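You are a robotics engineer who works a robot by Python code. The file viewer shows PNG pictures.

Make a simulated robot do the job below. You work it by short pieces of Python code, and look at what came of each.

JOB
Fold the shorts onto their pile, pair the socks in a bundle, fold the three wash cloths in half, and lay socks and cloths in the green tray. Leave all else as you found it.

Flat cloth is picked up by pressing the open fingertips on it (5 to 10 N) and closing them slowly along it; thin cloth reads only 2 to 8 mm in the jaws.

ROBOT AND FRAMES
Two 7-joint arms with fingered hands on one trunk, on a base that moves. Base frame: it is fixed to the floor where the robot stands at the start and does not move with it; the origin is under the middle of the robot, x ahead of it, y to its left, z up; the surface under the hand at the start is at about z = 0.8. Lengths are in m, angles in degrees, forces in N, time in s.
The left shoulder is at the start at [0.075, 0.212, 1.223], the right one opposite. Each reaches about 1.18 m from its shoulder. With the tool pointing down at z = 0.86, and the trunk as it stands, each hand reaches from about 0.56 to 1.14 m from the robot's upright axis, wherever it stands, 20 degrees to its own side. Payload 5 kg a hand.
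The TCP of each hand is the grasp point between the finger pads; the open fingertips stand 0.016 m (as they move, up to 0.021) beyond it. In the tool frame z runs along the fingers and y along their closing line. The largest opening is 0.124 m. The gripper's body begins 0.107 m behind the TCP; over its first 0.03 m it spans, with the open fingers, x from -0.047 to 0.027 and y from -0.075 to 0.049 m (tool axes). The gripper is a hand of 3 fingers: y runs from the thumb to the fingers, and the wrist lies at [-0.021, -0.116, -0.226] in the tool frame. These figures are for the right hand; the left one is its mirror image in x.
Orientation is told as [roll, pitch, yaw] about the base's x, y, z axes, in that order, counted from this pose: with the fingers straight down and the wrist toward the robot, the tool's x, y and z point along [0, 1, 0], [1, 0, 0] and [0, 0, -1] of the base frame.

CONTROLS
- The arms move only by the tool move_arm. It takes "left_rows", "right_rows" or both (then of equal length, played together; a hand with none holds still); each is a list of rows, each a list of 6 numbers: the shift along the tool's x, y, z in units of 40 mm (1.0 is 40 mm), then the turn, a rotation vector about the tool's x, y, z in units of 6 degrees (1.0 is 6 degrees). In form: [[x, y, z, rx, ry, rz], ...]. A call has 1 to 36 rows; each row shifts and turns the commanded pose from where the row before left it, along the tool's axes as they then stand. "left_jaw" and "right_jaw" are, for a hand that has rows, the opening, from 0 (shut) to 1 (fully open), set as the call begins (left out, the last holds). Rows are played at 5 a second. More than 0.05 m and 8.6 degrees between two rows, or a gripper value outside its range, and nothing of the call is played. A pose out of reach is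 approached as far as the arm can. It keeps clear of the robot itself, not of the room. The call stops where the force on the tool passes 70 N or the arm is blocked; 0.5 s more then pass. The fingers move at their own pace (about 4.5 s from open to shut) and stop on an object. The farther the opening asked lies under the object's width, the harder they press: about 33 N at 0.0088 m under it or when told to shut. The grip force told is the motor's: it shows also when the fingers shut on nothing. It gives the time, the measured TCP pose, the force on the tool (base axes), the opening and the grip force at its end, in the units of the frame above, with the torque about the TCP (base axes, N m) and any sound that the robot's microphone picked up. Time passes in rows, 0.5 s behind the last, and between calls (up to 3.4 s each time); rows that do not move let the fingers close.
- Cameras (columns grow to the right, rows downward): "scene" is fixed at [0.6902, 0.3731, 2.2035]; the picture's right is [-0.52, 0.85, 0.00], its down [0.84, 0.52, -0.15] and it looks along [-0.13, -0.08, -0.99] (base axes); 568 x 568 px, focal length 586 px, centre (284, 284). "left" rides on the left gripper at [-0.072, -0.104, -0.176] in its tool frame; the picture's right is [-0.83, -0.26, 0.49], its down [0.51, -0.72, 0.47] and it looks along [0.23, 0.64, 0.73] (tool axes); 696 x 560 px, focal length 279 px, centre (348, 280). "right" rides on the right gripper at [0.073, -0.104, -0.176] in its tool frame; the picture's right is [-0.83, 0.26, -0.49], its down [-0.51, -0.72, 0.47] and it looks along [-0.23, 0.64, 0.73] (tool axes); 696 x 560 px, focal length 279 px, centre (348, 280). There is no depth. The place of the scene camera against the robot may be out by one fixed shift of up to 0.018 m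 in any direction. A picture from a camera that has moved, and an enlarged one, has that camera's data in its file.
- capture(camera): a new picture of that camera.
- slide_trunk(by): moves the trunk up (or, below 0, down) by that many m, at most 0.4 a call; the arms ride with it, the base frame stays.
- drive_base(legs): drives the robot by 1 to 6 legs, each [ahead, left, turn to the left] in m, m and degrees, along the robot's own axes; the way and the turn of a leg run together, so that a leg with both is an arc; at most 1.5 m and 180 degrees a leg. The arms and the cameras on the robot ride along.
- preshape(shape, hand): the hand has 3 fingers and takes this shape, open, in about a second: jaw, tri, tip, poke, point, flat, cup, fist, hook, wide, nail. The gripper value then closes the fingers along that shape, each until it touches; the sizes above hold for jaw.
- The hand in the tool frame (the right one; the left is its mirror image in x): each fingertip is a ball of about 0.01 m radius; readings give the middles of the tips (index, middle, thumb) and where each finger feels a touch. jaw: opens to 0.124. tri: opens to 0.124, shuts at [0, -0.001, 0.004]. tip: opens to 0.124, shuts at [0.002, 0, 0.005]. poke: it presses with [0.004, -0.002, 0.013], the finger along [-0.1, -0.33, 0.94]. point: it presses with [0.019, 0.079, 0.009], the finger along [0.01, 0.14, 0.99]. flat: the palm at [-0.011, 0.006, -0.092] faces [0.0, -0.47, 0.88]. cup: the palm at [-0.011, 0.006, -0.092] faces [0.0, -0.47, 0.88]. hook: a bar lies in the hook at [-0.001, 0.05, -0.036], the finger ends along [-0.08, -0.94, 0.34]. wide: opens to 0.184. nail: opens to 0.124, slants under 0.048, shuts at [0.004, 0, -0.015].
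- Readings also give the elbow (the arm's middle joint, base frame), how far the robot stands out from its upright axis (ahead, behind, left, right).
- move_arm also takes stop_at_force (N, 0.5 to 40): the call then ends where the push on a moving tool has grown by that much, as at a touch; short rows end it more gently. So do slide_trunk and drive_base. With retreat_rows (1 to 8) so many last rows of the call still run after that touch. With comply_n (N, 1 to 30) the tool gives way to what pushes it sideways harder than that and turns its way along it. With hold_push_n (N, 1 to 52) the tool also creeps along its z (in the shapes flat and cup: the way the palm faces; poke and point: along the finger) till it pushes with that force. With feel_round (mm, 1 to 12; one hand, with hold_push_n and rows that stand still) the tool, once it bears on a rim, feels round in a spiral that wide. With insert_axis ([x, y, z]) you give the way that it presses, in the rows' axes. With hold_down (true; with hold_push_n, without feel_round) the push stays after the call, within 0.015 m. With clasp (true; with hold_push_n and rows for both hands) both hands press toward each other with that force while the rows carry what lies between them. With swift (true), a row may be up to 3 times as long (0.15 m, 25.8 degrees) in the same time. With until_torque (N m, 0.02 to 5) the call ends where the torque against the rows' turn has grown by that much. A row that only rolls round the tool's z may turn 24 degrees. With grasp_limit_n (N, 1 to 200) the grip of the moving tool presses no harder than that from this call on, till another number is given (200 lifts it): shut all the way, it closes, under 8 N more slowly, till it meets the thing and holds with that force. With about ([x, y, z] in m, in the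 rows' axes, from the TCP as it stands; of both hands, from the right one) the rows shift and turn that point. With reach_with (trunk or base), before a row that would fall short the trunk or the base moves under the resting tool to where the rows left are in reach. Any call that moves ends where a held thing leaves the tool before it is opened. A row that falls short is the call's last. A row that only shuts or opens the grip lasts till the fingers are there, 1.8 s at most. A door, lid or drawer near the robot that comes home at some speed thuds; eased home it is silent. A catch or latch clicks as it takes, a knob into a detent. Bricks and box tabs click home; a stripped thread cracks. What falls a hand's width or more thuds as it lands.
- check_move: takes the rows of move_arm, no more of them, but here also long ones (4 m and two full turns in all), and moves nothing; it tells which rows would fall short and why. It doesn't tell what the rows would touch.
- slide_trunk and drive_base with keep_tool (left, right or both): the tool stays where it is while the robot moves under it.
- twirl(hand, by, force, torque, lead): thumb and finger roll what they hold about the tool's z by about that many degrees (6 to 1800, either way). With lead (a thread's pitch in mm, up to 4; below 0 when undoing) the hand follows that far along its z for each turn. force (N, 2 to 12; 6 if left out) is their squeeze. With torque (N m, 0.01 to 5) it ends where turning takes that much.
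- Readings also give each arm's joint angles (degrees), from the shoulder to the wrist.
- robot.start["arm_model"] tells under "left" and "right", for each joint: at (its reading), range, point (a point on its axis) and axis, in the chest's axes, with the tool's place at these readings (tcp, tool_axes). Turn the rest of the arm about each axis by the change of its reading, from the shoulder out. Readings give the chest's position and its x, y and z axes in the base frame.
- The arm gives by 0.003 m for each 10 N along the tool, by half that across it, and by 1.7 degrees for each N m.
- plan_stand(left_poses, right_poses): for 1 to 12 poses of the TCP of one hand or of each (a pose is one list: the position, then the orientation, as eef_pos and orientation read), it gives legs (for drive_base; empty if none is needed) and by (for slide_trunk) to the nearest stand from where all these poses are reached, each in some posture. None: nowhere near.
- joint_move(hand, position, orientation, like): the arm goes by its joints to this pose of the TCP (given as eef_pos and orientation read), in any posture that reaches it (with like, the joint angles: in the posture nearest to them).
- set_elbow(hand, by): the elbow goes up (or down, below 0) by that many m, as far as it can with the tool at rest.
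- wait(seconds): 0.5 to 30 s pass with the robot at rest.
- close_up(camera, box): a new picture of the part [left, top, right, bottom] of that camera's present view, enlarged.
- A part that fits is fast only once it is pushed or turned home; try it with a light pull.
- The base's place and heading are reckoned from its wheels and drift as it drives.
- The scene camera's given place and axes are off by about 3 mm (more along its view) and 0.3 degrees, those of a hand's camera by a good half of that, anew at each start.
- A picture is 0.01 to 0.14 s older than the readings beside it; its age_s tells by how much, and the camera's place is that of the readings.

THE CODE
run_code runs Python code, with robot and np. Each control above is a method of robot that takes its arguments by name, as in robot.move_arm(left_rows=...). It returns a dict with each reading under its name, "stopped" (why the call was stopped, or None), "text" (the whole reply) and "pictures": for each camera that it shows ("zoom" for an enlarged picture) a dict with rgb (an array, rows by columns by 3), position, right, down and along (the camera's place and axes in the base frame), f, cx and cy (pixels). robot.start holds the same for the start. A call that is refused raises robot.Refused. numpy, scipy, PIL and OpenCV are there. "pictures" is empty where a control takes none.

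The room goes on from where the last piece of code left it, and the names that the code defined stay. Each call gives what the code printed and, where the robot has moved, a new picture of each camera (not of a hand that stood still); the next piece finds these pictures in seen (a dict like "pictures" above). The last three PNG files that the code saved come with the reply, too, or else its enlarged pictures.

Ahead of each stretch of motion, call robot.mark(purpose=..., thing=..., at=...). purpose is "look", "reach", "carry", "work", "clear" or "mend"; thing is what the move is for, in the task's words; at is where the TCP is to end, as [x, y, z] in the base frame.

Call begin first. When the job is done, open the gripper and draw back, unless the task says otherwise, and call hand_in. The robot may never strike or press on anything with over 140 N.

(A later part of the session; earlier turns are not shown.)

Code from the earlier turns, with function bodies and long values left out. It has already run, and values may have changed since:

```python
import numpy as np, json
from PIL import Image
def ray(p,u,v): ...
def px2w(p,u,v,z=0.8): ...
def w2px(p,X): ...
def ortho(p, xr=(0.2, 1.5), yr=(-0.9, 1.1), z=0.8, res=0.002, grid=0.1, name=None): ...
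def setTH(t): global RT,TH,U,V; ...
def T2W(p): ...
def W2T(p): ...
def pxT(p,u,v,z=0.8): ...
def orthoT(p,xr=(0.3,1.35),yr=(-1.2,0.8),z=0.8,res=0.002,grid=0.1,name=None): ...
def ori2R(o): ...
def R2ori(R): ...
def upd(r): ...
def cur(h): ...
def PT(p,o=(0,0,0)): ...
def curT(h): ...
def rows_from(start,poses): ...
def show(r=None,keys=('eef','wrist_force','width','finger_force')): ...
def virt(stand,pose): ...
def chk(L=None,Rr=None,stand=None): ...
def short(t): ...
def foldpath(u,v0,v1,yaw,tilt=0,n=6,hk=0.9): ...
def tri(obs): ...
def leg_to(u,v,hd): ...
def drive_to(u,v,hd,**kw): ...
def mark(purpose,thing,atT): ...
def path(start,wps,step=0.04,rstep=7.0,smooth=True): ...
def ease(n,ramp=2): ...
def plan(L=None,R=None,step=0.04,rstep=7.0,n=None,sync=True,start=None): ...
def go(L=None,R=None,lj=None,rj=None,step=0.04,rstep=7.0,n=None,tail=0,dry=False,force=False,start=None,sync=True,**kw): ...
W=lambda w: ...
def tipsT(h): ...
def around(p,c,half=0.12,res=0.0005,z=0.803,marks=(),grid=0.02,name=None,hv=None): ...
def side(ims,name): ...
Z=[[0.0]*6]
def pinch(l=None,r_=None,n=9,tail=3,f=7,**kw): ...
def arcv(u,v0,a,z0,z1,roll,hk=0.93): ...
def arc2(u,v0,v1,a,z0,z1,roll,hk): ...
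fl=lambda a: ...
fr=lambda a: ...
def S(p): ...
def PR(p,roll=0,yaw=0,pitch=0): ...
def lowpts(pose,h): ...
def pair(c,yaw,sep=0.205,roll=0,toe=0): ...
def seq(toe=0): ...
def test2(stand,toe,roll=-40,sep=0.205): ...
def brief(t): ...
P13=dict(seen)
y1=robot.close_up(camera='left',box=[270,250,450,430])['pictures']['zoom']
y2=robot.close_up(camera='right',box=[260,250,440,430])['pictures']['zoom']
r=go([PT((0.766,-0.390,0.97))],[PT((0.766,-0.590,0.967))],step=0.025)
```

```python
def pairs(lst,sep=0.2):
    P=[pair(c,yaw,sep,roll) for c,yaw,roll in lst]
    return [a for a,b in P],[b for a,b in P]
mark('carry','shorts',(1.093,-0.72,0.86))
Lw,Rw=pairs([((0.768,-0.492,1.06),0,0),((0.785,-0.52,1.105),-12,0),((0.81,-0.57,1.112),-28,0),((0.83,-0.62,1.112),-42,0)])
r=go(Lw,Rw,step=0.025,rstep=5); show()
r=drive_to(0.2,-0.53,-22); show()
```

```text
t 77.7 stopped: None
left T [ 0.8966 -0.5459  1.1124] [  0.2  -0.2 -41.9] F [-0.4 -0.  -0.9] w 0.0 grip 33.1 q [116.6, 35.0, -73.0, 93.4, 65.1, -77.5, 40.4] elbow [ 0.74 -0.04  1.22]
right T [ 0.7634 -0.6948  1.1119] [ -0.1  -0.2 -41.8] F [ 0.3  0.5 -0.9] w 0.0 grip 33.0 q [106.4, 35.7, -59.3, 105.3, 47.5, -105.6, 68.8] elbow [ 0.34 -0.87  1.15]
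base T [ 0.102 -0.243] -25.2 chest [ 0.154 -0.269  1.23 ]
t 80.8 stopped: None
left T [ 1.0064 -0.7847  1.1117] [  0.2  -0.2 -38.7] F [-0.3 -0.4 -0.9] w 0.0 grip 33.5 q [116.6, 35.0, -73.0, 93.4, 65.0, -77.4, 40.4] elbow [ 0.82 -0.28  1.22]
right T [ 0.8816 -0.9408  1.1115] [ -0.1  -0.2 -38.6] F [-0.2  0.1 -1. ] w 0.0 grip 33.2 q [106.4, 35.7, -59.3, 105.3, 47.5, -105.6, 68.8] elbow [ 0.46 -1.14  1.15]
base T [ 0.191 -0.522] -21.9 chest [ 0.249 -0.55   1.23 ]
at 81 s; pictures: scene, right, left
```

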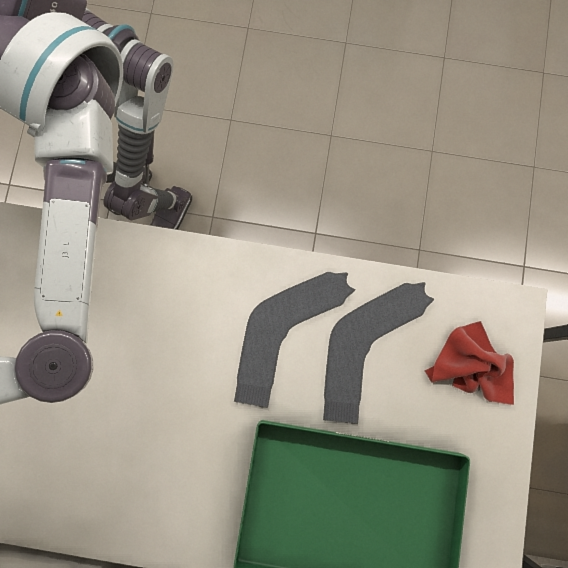

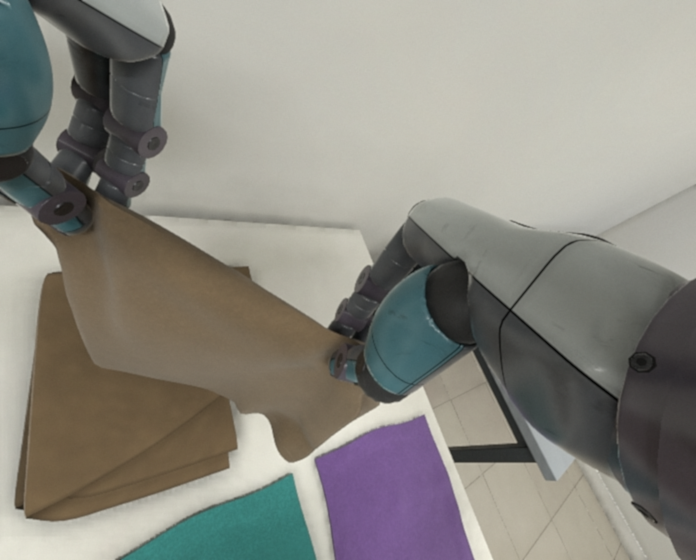

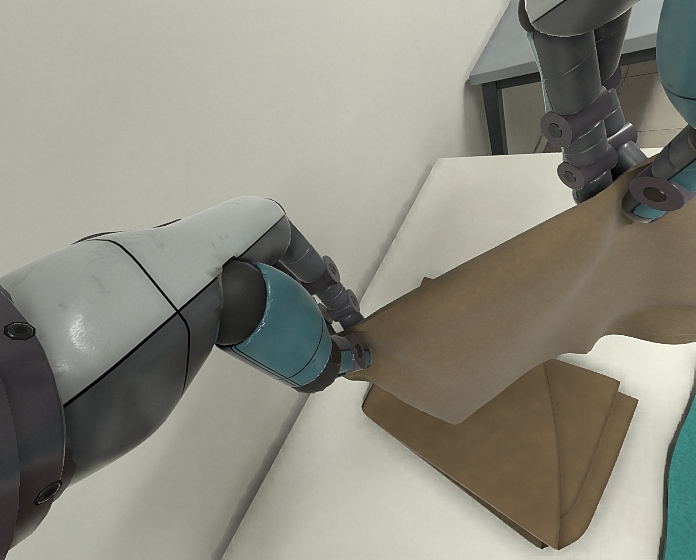

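```python
P14=dict(seen)
side([orthoT(P14[h],xr=(0.7,1.25),yr=(-1.15,-0.6),res=0.001,grid=0.05,z=0.828) for h in ('left','right')],'a.png')
L_,R_=P14['left'],P14['right']
print('pile far-left top',tri([(L_,362,407),(R_,47,273)]))
print('pile far-right top',tri([(L_,425,277),(R_,249,267)]))
print('pile near-left top',tri([(L_,558,549),(R_,27,517)]))
print('pile hem corners',tri([(L_,638,400),(R_,230,468)]),tri([(L_,620,381),(R_,237,449)]))
print('hanging inner hem corner',tri([(L_,458,424),(R_,95,365)]))
print('table corner',tri([(L_,439,158),(R_,360,230)]))
```

```text
pile far-left top (array([ 1.14905552, -0.69681881,  0.760474  ]), [array([0.8, 1.4]), array([ 1.3, -1.7])])
pile far-right top (array([ 1.16483446, -1.00420144,  0.73796352]), [array([0.9, 1.2]), array([ 0.6, -1.4])])
pile near-left top (array([ 0.83608787, -0.69874096,  0.77199899]), [array([-0.,  0.]), array([-0., -0.])])
pile hem corners (array([ 0.8044003 , -0.903034  ,  0.77005779]), [array([1.2, 1.3]), array([ 0.5, -1.3])]) (array([ 0.82640596, -0.9124373 ,  0.79197576]), [array([1.6, 1.6]), array([ 0.7, -1.7])])
hanging inner hem corner (array([ 0.96328272, -0.76556336,  0.87065622]), [array([0.5, 0.9]), array([ 0.7, -0.9])])
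table corner (array([ 1.31282322, -1.39919967,  0.7111126 ]), [array([0.9, 1.2]), array([ 0.6, -1.2])])
at 81 s; pictures: a.png
```

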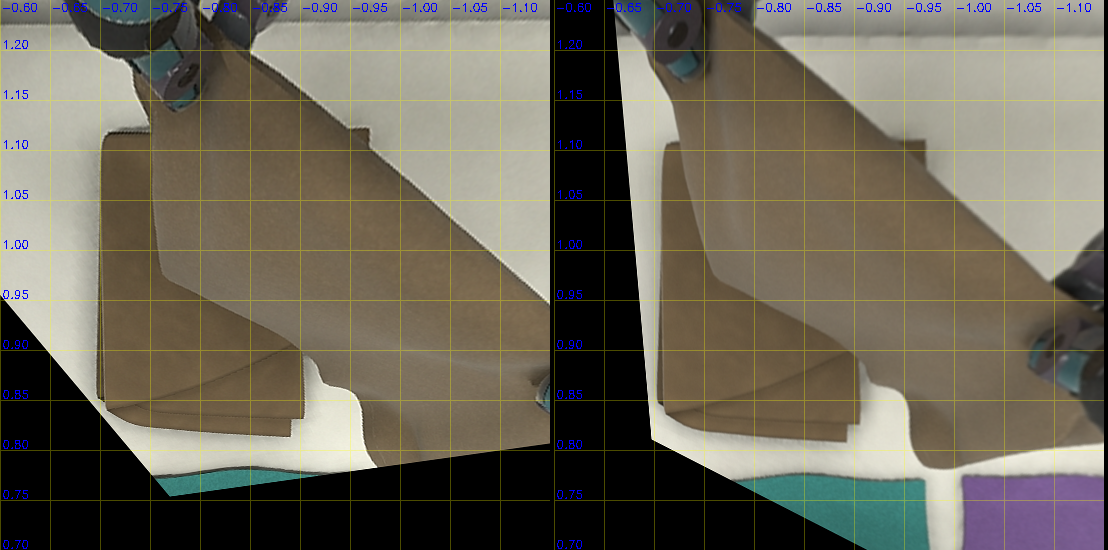

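```python
def pp(c,yaw,roll=0,pl=0,pr=0,sep=0.2):
    d=np.array([-np.sin(np.radians(yaw)),np.cos(np.radians(yaw)),0])*sep/2
    return PR(np.array(c)+d,roll,yaw,pl),PR(np.array(c)-d,roll,yaw,pr)
def unz(P): return [a for a,b in P],[b for a,b in P]
A=[pp((0.962,-0.905,1.112),-56,0,-3),pp((0.978,-0.945,1.108),-73,-3,-6),pp((0.99,-0.975,1.095),-90,-6,-8)]
B=[pp((0.99,-0.945,1.05),-90,-10,-6),pp((0.99,-0.85,0.955),-90,-22,-3),pp((0.99,-0.755,0.88),-90,-32),pp((0.99,-0.722,0.864),-90,-35)]
print(brief(short(chk(*unz(A+B)))))
r=go(*unz(A),step=0.025,rstep=5); show()
```

```text
every row is in reach
t 87.3 stopped: None
left T [ 1.0888 -0.9743  1.0965] [  8.   -6.1 -90.1] F [-3.1  0.6 -0.7] w 0.0 grip 33.2 q [115.7, 8.1, -65.3, 43.8, 89.8, -65.1, -39.9] elbow [ 0.8  -0.5   1.21]
right T [ 0.8894 -0.9739  1.0957] [  0.1  -6.1 -89.8] F [ 2.3 -0.2 -1.3] w 0.0 grip 33.2 q [133.6, 28.4, -100.6, 91.9, 68.3, -112.9, 123.8] elbow [ 0.51 -1.09  1.33]
base T [ 0.191 -0.522] -21.9 chest [ 0.248 -0.549  1.23 ]
at 87 s; pictures: scene, right, left
```

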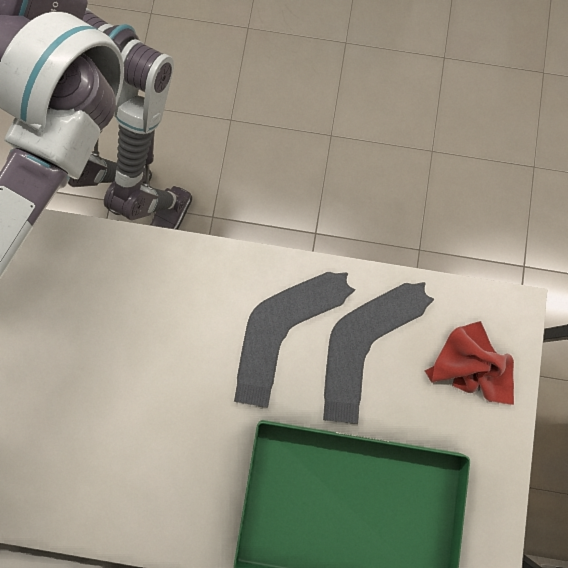

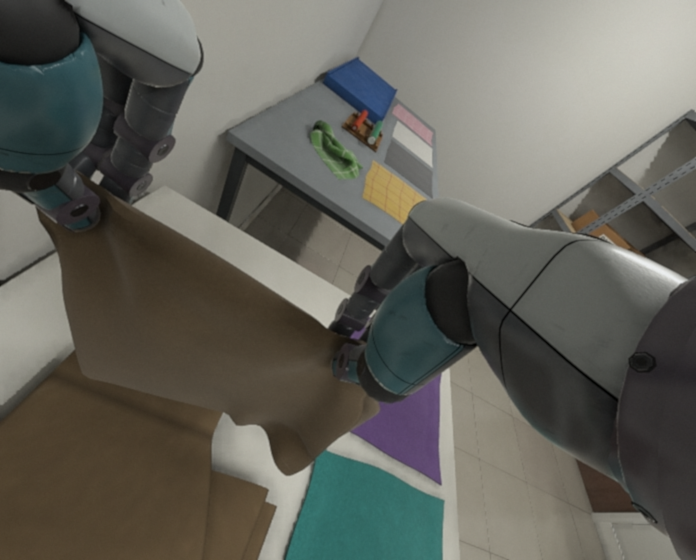

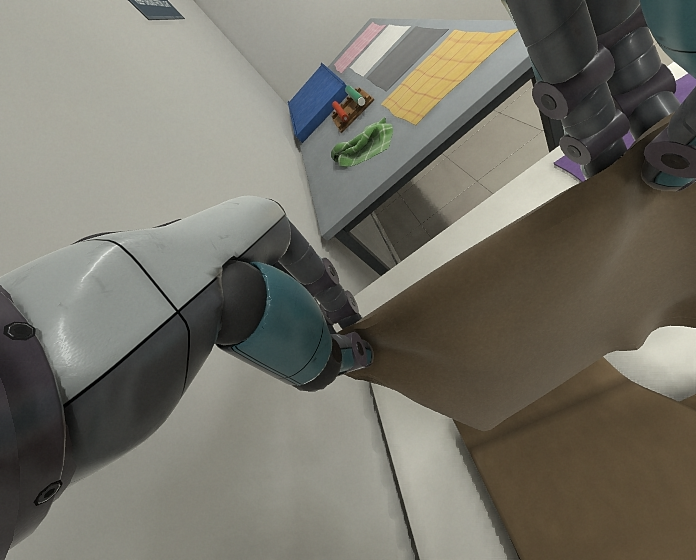

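```python
P15=dict(seen); L_,R_=P15['left'],P15['right']
print(tri([(L_,488,431),(R_,85,376)]))
for z in (0.86,0.875,0.89):
    print(z,pxT(L_,488,431,z),pxT(R_,85,376,z),'outer',pxT(R_,290,475,z),'mid',pxT(R_,245,425,z))
side([orthoT(P15[h],xr=(0.7,1.25),yr=(-1.15,-0.6),res=0.001,grid=0.05,z=0.828) for h in ('left','right')],'a.png')
```

```text
(array([ 1.0888555 , -0.94577255,  0.8105638 ]), [array([-0.6, -1.3]), array([-1.3,  1.2])])
0.86 [ 1.07811979 -0.93390336  0.86      ] [ 1.07471126 -0.936741    0.86      ] outer [ 0.81890428 -0.92271735  0.86      ] mid [ 0.89613373 -0.95351488  0.86      ]
0.875 [ 1.07482207 -0.93079202  0.875     ] [ 1.07045443 -0.93350993  0.875     ] outer [ 0.82427632 -0.92001415  0.875     ] mid [ 0.89859877 -0.94965243  0.875     ]
0.89 [ 1.07152435 -0.92768067  0.89      ] [ 1.06619761 -0.93027886  0.89      ] outer [ 0.82964837 -0.91731095  0.89      ] mid [ 0.90106381 -0.94578997  0.89      ]
at 87 s; pictures: a.png
```

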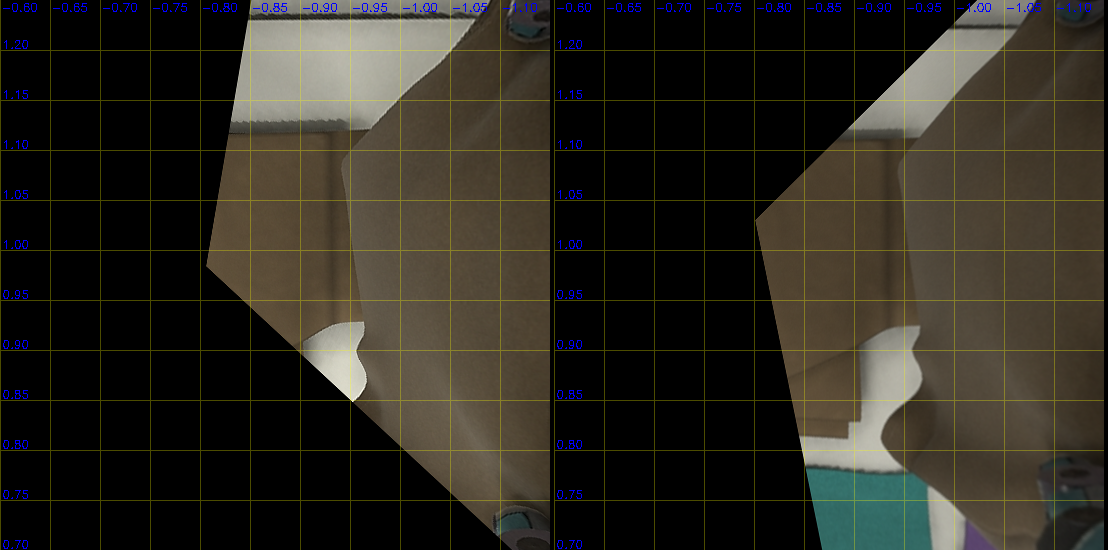

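```python
B=[pp((0.99,-0.94,1.055),-90,-10,-6),pp((0.99,-0.87,0.985),-90,-18,-4),pp((0.99,-0.795,0.922),-90,-27,-2)]
r=go(*unz(B),step=0.022,rstep=5); show()
```

```text
t 92.4 stopped: None
left T [ 1.0908 -0.7949  0.9218] [  2.2 -27.1 -89.7] F [-1.6  0.2  0. ] w 0.0 grip 33.3 q [87.9, 30.9, -50.0, 67.1, 105.1, -53.4, -57.2] elbow [ 0.78 -0.29  1.02]
right T [ 0.8909 -0.795   0.922 ] [ -0.3 -26.7 -90.1] F [ 1.3 -0.1 -0.2] w 0.0 grip 33.5 q [130.2, -0.9, -123.3, 86.7, 74.5, -114.3, 150.3] elbow [ 0.64 -0.89  1.3 ]
base T [ 0.191 -0.522] -21.9 chest [ 0.249 -0.55   1.23 ]
at 92 s; pictures: scene, right, left
```

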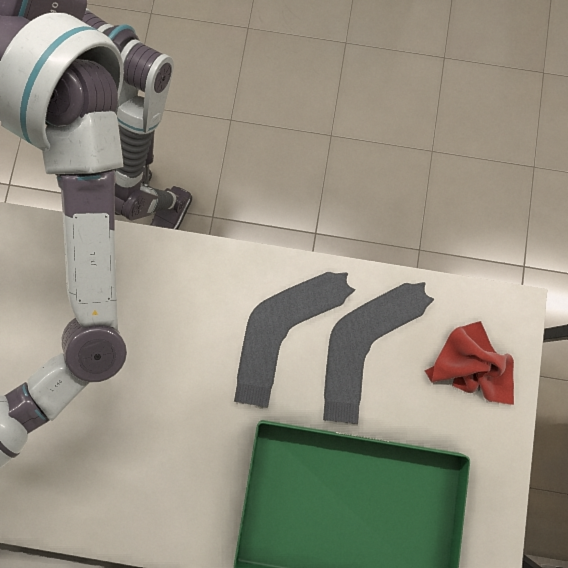

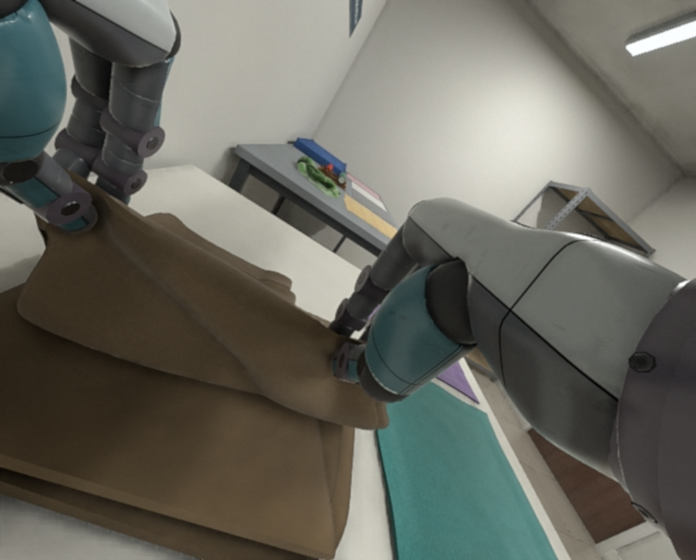

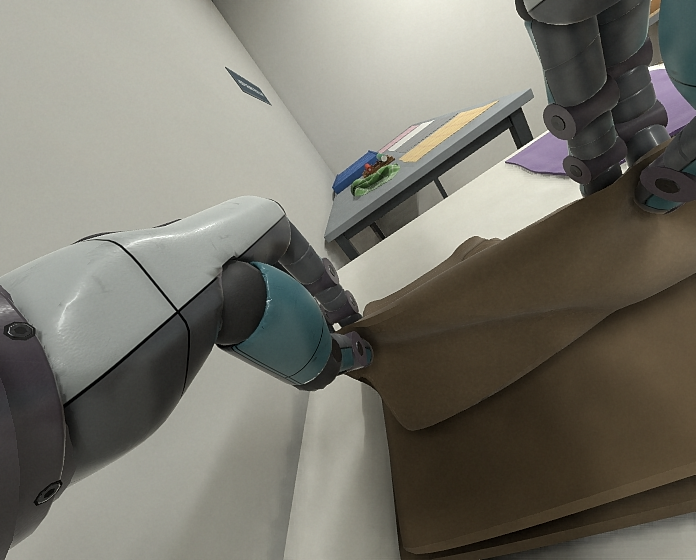

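```python
B=[pp((0.99,-0.752,0.888),-90,-32),pp((0.99,-0.718,0.866),-90,-35)]
r=go(*unz(B),step=0.02,rstep=5); show()
```

```text
t 94.5 stopped: None
left T [ 1.0903 -0.7171  0.8659] [  0.  -34.7 -90.2] F [-2.1 -0.2  1.3] w 0.0 grip 33.2 q [78.2, 34.1, -41.3, 65.1, 116.1, -57.2, -72.2] elbow [ 0.74 -0.25  0.98]
right T [ 0.8899 -0.7184  0.8657] [  0.3 -34.9 -90.3] F [ 1.2 -0.9 -0.7] w 0.0 grip 32.6 q [126.7, -15.9, -132.5, 76.7, 80.2, -115.1, 154.9] elbow [ 0.66 -0.77  1.26]
base T [ 0.191 -0.522] -21.9 chest [ 0.249 -0.55   1.23 ]
at 95 s; pictures: scene, right, left
```

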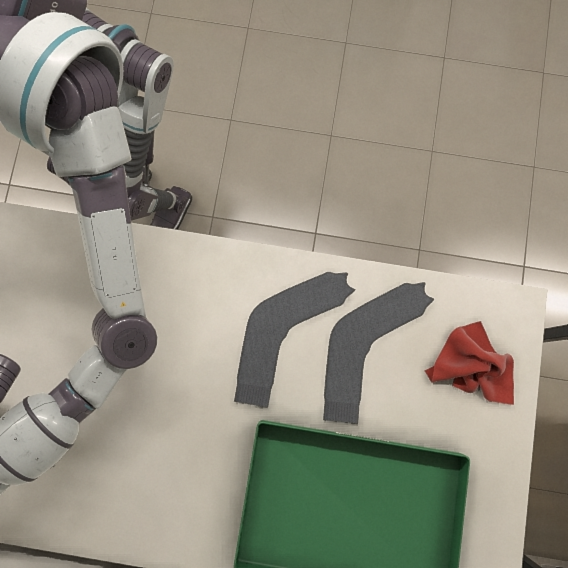

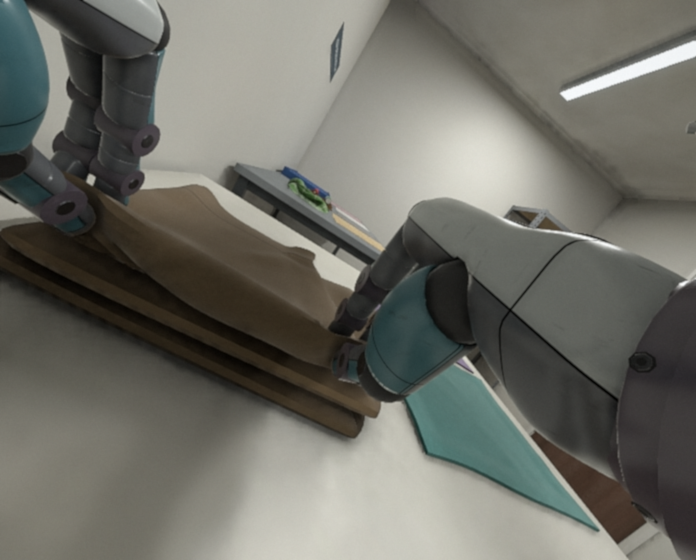

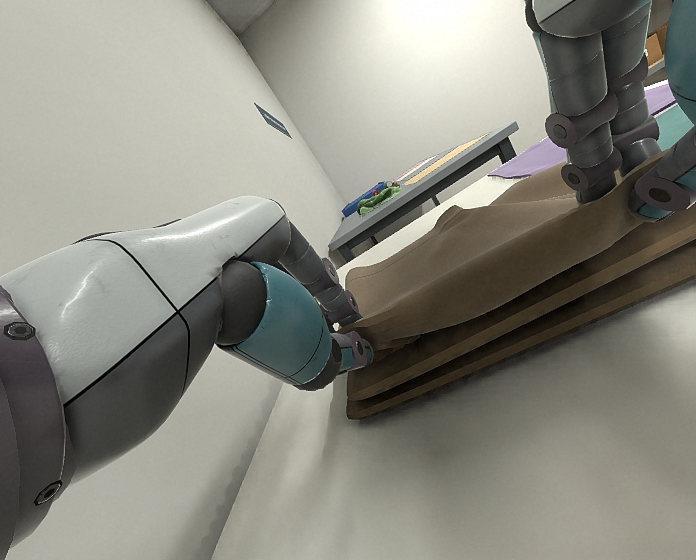

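```python
show()
P16={h:robot.capture(camera=h)['pictures'][h] for h in ('left','right')}
zl=robot.close_up(camera='left',box=[320,150,696,440])['pictures']['zoom']
zr=robot.close_up(camera='right',box=[0,150,420,460])['pictures']['zoom']
side([zl['rgb'],zr['rgb']],'a.png')
```

```text
t 94.5 stopped: None
left T [ 1.0903 -0.7171  0.8659] [  0.  -34.7 -90.2] F [-2.1 -0.2  1.3] w 0.0 grip 33.2 q [78.2, 34.1, -41.3, 65.1, 116.1, -57.2, -72.2] elbow [ 0.74 -0.25  0.98]
right T [ 0.8899 -0.7184  0.8657] [  0.3 -34.9 -90.3] F [ 1.2 -0.9 -0.7] w 0.0 grip 32.6 q [126.7, -15.9, -132.5, 76.7, 80.2, -115.1, 154.9] elbow [ 0.66 -0.77  1.26]
base T [ 0.191 -0.522] -21.9 chest [ 0.249 -0.55   1.23 ]
at 95 s; pictures: a.png
```

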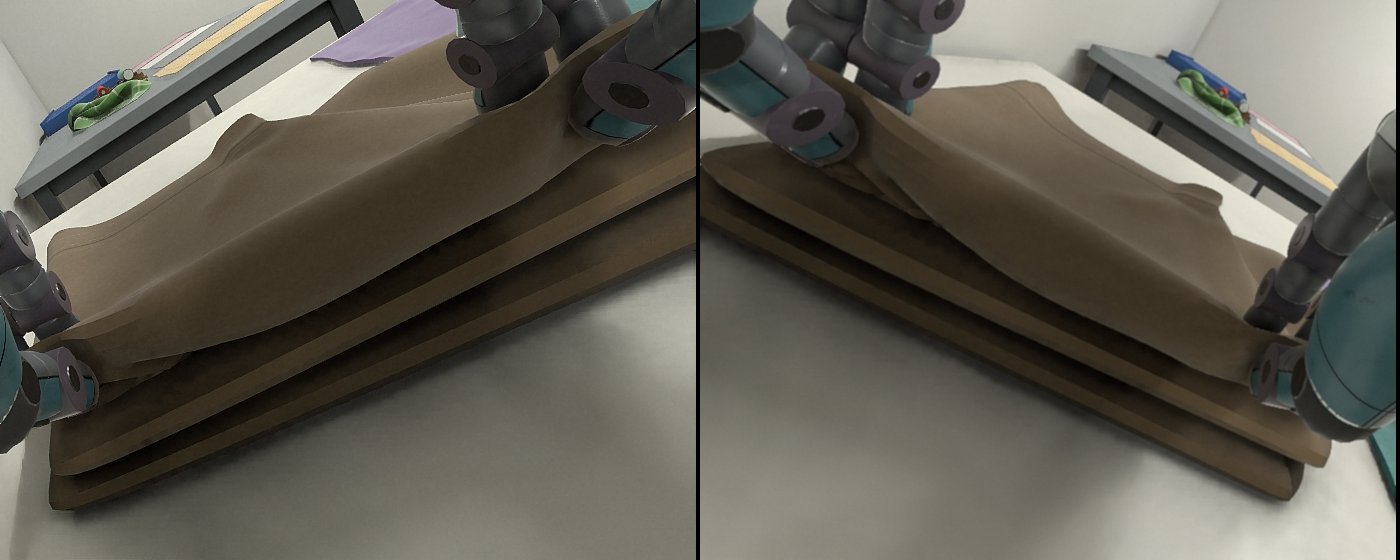

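```python
mark('clear','shorts',(0.98,-0.52,1.0))
r=upd(robot.move_arm(left_rows=Z*4,right_rows=Z*4,left_jaw=W(0.028),right_jaw=W(0.028)))
Lw=[PR((1.09,-0.688,0.898),-33,-90),PR((1.04,-0.60,0.97),-15,-75),PR((0.97,-0.50,1.0),0,-55)]
Rw=[PR((0.89,-0.690,0.898),-33,-90),PR((0.85,-0.69,0.97),-15,-70),PR((0.78,-0.72,1.0),0,-45)]
r=go(Lw,Rw,step=0.035); show()
```

```text
t 97.8 stopped: stopped in row 4 (left hand): the held thing left the tool; the commanded pose is now the measured one
left T [ 1.0843 -0.6686  0.9168] [ -1.7 -28.9 -86.1] F [-0.1  0.5  0.2] w 0.0258 grip 0.1 q [81.2, 42.4, -45.3, 74.5, 112.8, -55.6, -59.0] elbow [ 0.74 -0.19  1.01]
right T [ 0.8833 -0.6875  0.9165] [ -2.  -29.  -84.6] F [-0.1  0.1  0. ] w 0.0272 grip 0.0 q [131.4, -12.7, -125.1, 83.5, 80.3, -114.8, 151.7] elbow [ 0.66 -0.8   1.3 ]
base T [ 0.191 -0.522] -21.9 chest [ 0.251 -0.549  1.23 ]
at 98 s; pictures: scene, right, left
```

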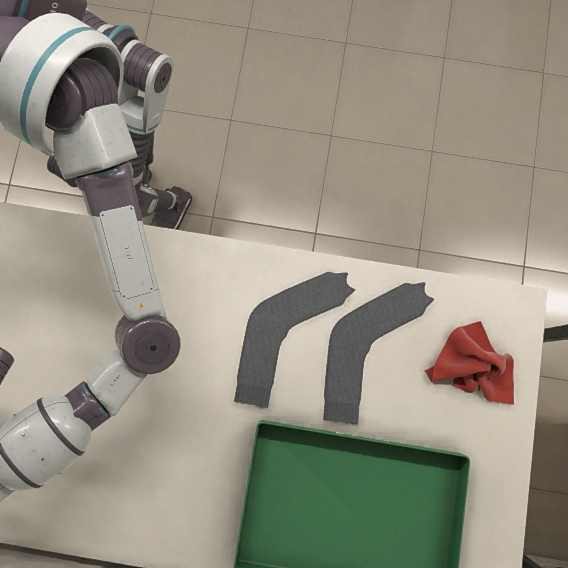

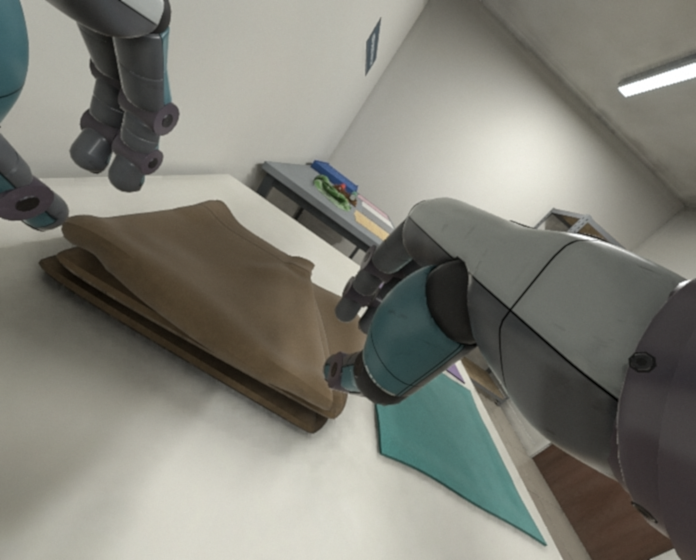

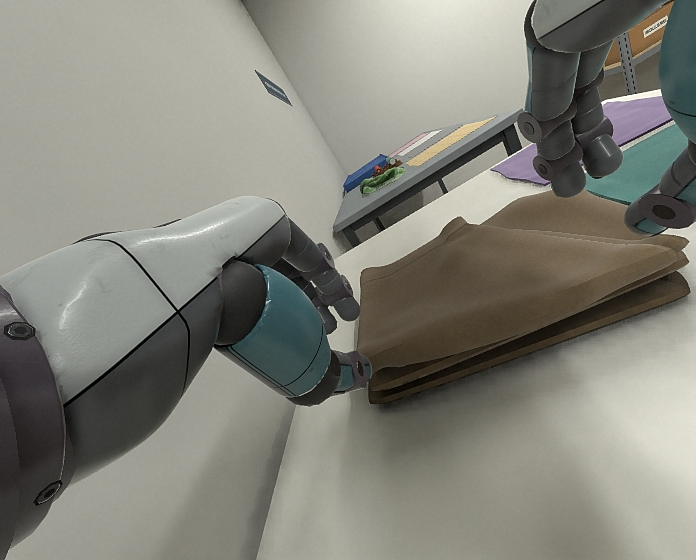

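```python
Lw=[PR((1.04,-0.60,0.97),-15,-75),PR((0.97,-0.50,1.0),0,-55)]
Rw=[PR((0.85,-0.69,0.97),-15,-70),PR((0.78,-0.72,1.0),0,-45)]
r=go(Lw,Rw,step=0.035); show()
```

```text
t 100.3 stopped: None
left T [ 0.969  -0.4998  1.0004] [  0.1   0.1 -54.9] F [-0.  -0.1  0. ] w 0.0258 grip 0.0 q [90.6, 68.1, -55.4, 111.7, 79.0, -64.8, 7.3] elbow [ 0.68 -0.03  1.14]
right T [ 0.7791 -0.7199  1.0005] [ -0.2  -0.2 -45. ] F [0.1 0.1 0.7] w 0.0272 grip 0.0 q [139.8, 21.0, -110.4, 122.7, 69.0, -89.9, 125.3] elbow [ 0.54 -1.04  1.38]
base T [ 0.191 -0.522] -21.9 chest [ 0.249 -0.549  1.231]
at 100 s; pictures: scene, right, left
```

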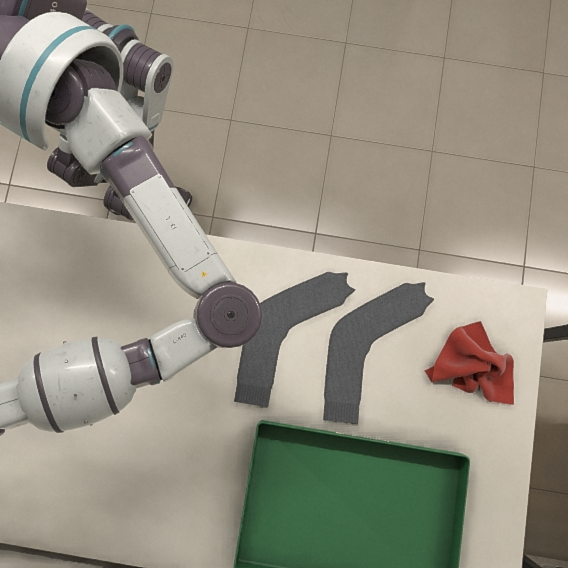

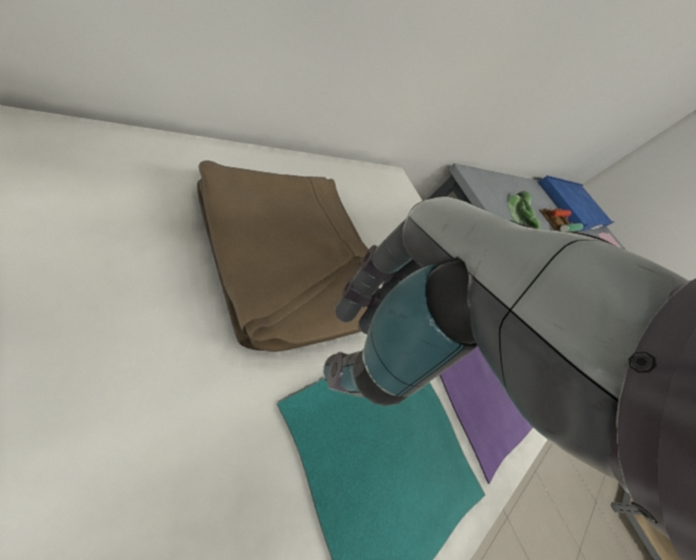

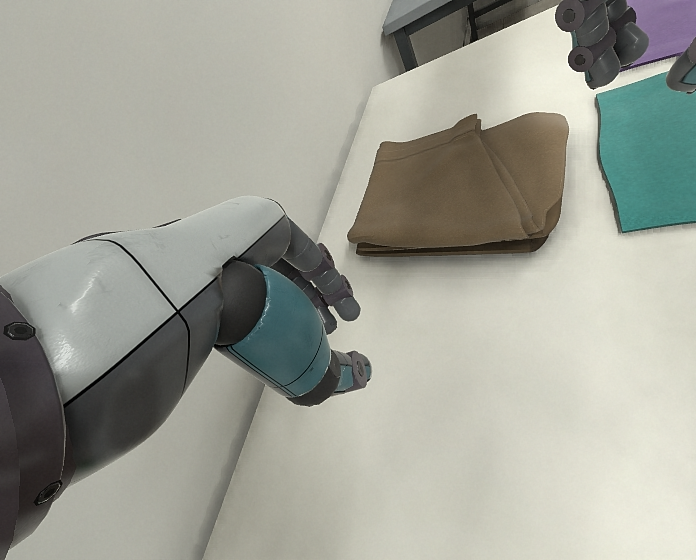

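```python
P17=dict(seen)
zl=robot.close_up(camera='left',box=[330,80,600,290])['pictures']['zoom']
zr=robot.close_up(camera='right',box=[170,140,420,370])['pictures']['zoom']
side([zl['rgb'],zr['rgb']],'a.png')
side([orthoT(z_,xr=(0.72,1.2),yr=(-1.05,-0.62),res=0.0008,grid=0.05,z=0.84) for z_ in (zl,zr)],'b.png')
zs=S(robot.close_up(camera='scene',box=[220,230,460,470])['pictures']['zoom'])
orthoT(zs,xr=(0.45,0.95),yr=(-0.1,0.5),res=0.0006,grid=0.05,z=0.803,name='c.png')
```

```text
at 100 s; pictures: a.png, b.png, c.png
```

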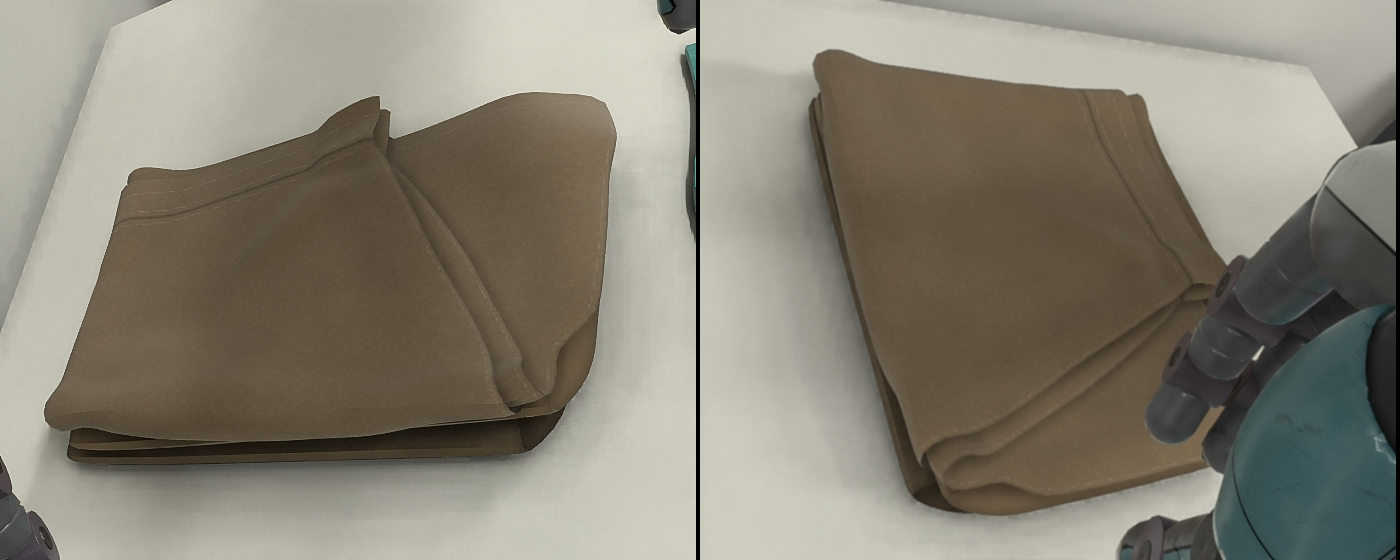

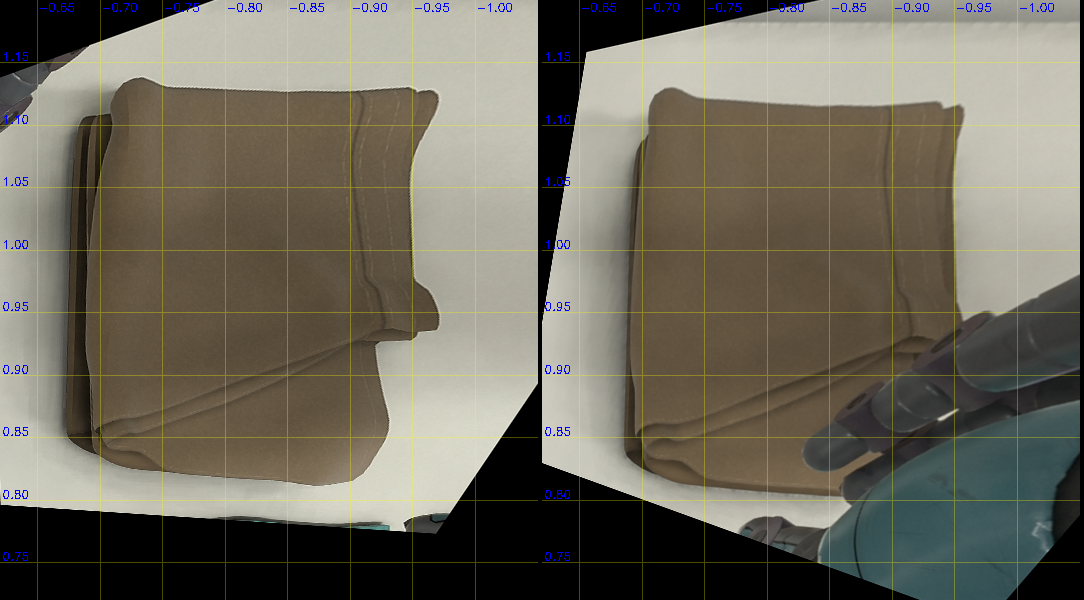

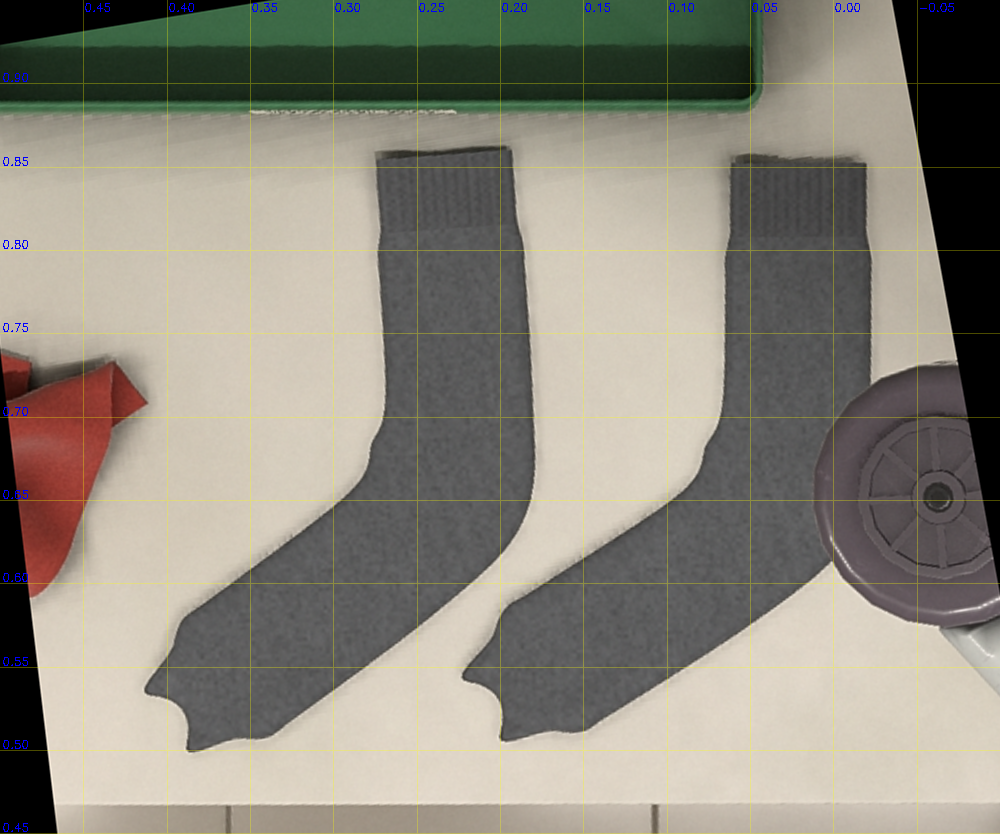

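```python
SOCK0=zs
Lw=[PR((0.555,0.168,0.9),0,-53),PR((0.555,0.168,0.817),0,-53),PR((0.555,0.2,0.97),0,-53),PR((0.548,0.36,0.82),0,-50),PR((0.6,0.5,0.95),0,-30)]
Rw=[PR((0.81,0.022,0.9),0,0),PR((0.81,0.022,0.817),0,0),PR((0.81,0.05,0.97),0,0),PR((0.814,0.233,0.82),0,2),PR((0.75,0.1,0.95),0,0)]
for stand in [(-0.05,0.1,0),(-0.05,0.15,0),(-0.08,0.15,0),(0,0.1,10),(-0.05,0.05,10),(-0.05,0.2,0),(-0.02,0.15,5)]:
    print(stand,brief(short(chk(Lw,Rw,stand=stand))))
```

```text
(-0.05, 0.1, 0) every row is in reach
(-0.05, 0.15, 0) every row is in reach
(-0.08, 0.15, 0) every row is in reach
(0, 0.1, 10) every row is in reach
(-0.05, 0.05, 10) every row is in reach
(-0.05, 0.2, 0) every row is in reach
(-0.02, 0.15, 5) every row is in reach
at 100 s; pictures: scene
```

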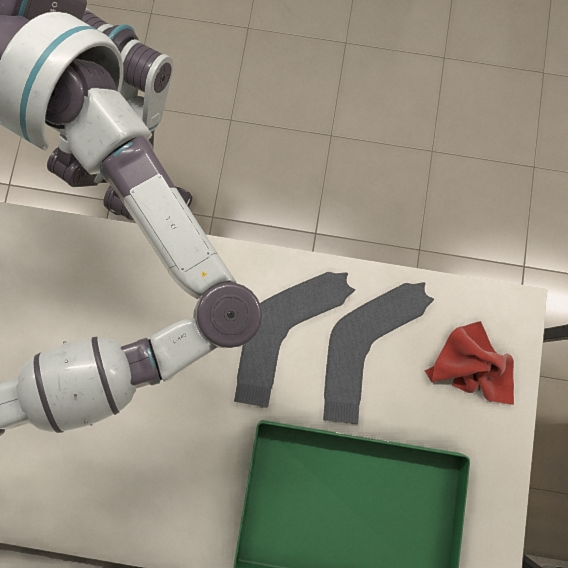

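```python
mark('reach','socks',(0.81,0.022,0.82))
r=drive_to(-0.06,0.17,0); show()
```

```text
t 106.5 stopped: None
left T [0.6492 0.4621 1.0005] [  0.1   0.1 -33. ] F [-0.1  0.1  0. ] w 0.0258 grip 0.1 q [90.7, 68.0, -55.4, 111.7, 79.1, -64.9, 7.2] elbow [0.21 0.79 1.14]
right T [0.5555 0.1871 1.0008] [  0.1   0.1 -23.1] F [ 0.3 -0.1  0.3] w 0.0272 grip 0.1 q [139.7, 21.2, -110.2, 122.7, 69.1, -89.7, 125.3] elbow [ 0.45 -0.2   1.38]
base T [-0.059  0.148] -0.2 chest [1.00e-03 1.47e-01 1.23e+00]
at 107 s; pictures: scene, right, left
```

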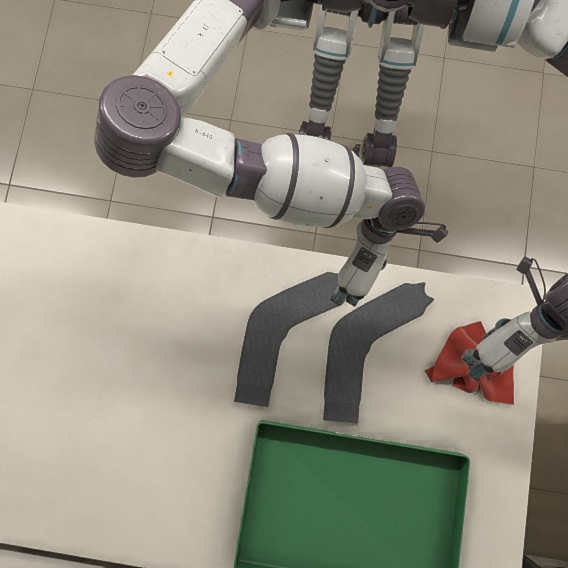

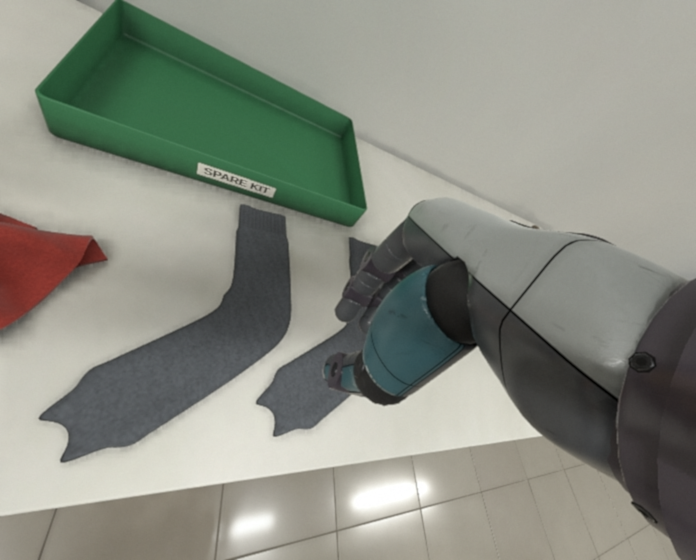

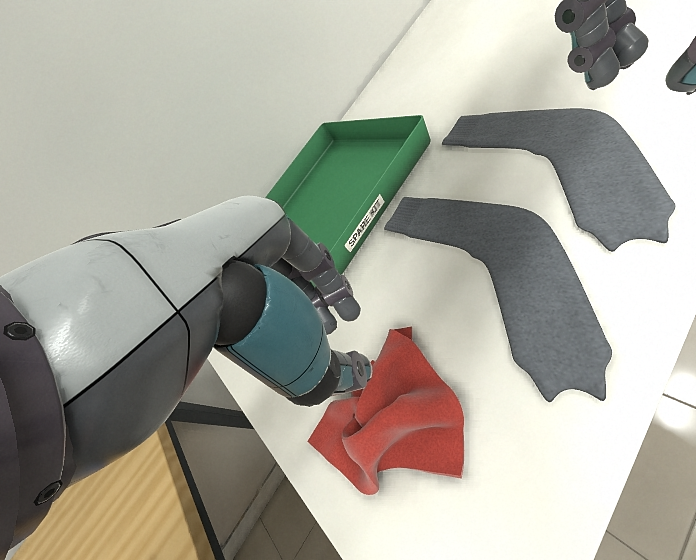

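```python
P18=dict(seen); L_,R_=P18['left'],P18['right']
side([orthoT(p,xr=(0.45,0.95),yr=(-0.1,0.68),res=0.0011,grid=0.05,z=0.803) for p in (L_,R_)],'a.png')
print('toe A',tri([(L_,549.5,402.5),(R_,38.5,419)]),tri([(L_,604,401),(R_,61,462)]))
print('toe B',tri([(L_,612,251.5),(R_,256,402.5)]),tri([(L_,666.5,242.5),(R_,274,436.5)]))
print('tray rim near right',tri([(L_,423,115),(R_,366,210)]))
print('tray rim far right',tri([(L_,324,123),(R_,353,120)]))
print('tray rim near left',pxT(R_,36,91,0.86),'far left',pxT(R_,118,-1,0.86))
zc=robot.close_up(camera='left',box=[280,310,500,510])['pictures']['zoom']; RED_L=zc
Image.fromarray(zc['rgb']).save('b.png')
```

```text
toe A (array([0.53132032, 0.40012118, 0.78630045]), [array([1.4, 1. ]), array([ 1.1, -1.7])]) (array([0.49474323, 0.37275321, 0.78832946]), [array([1.2, 0.8]), array([ 0.8, -1.4])])
toe B (array([0.54129018, 0.20541039, 0.79332196]), [array([1.9, 0.8]), array([ 0.5, -1.7])]) (array([0.50251973, 0.18150658, 0.79523994]), [array([2.3, 0.8]), array([ 0.4, -1.8])])
tray rim near right (array([0.89074631, 0.02840452, 0.85091155]), [array([1.8, 1.9]), array([ 1. , -2.3])])
tray rim far right (array([1.22954728, 0.01618564, 0.83975293]), [array([1. , 1.1]), array([ 0.6, -1.5])])
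tray rim near left [0.87464952 0.50212976 0.86      ] far left [1.17251007 0.50272606 0.86      ]
at 107 s; pictures: a.png, b.png
```

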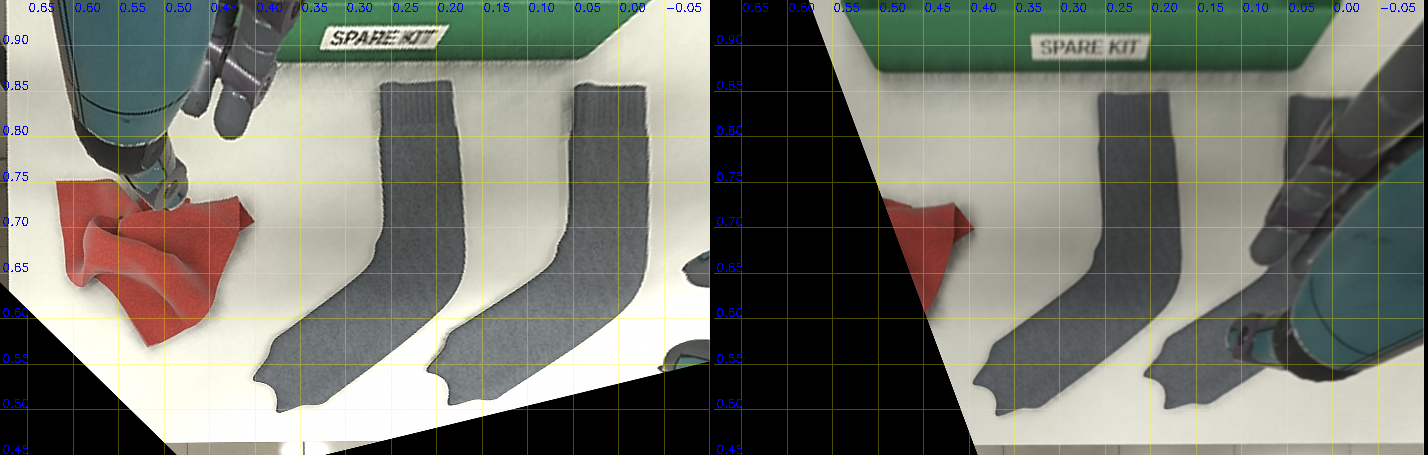

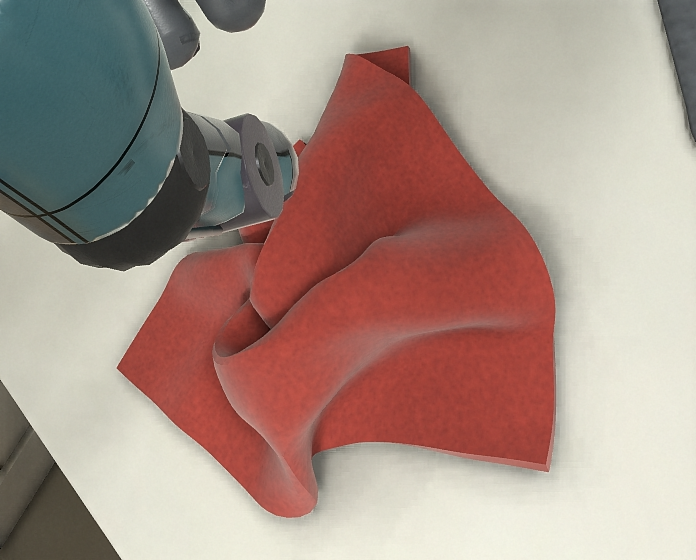

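```python
OFF=np.array([-0.013,-0.013,0.0])
mark('reach','socks',(0.808,0.01,0.817))
Lw=[PR((0.58,0.27,0.93),0,-48),PR((0.553,0.146,0.85),0,-56)]
Rw=[PR((0.74,0.04,0.93),0,-6),PR((0.806,0.011,0.85),0,0)]
r=go(Lw,Rw,lj=W(0.038),rj=W(0.038)); show()
Pn={h:robot.capture(camera=h)['pictures'][h] for h in ('left','right')}
side([around(Pn[h],curT(h)[0],marks=tipsT(h),z=0.804) for h in ('left','right')],'a.png')
```

```text
t 109.5 stopped: None
left T [0.5529 0.1458 0.8506] [ -0.2   0.  -56. ] F [ 0.1 -0.2  0.3] w 0.0354 grip 0.1 q [84.1, 42.3, -68.6, 120.4, 56.8, -63.7, 16.7] elbow [0.33 0.66 1.02]
right T [0.8059 0.011  0.8506] [-0.2 -0.1  0.2] F [ 0.1 -0.1  0.4] w 0.0352 grip 0.1 q [127.3, 35.2, -120.6, 92.6, 55.8, -48.4, 77.4] elbow [ 0.43 -0.31  1.26]
base T [-0.059  0.148] -0.2 chest [0.    0.148 1.23 ]
at 110 s; pictures: scene, right, left, a.png
```

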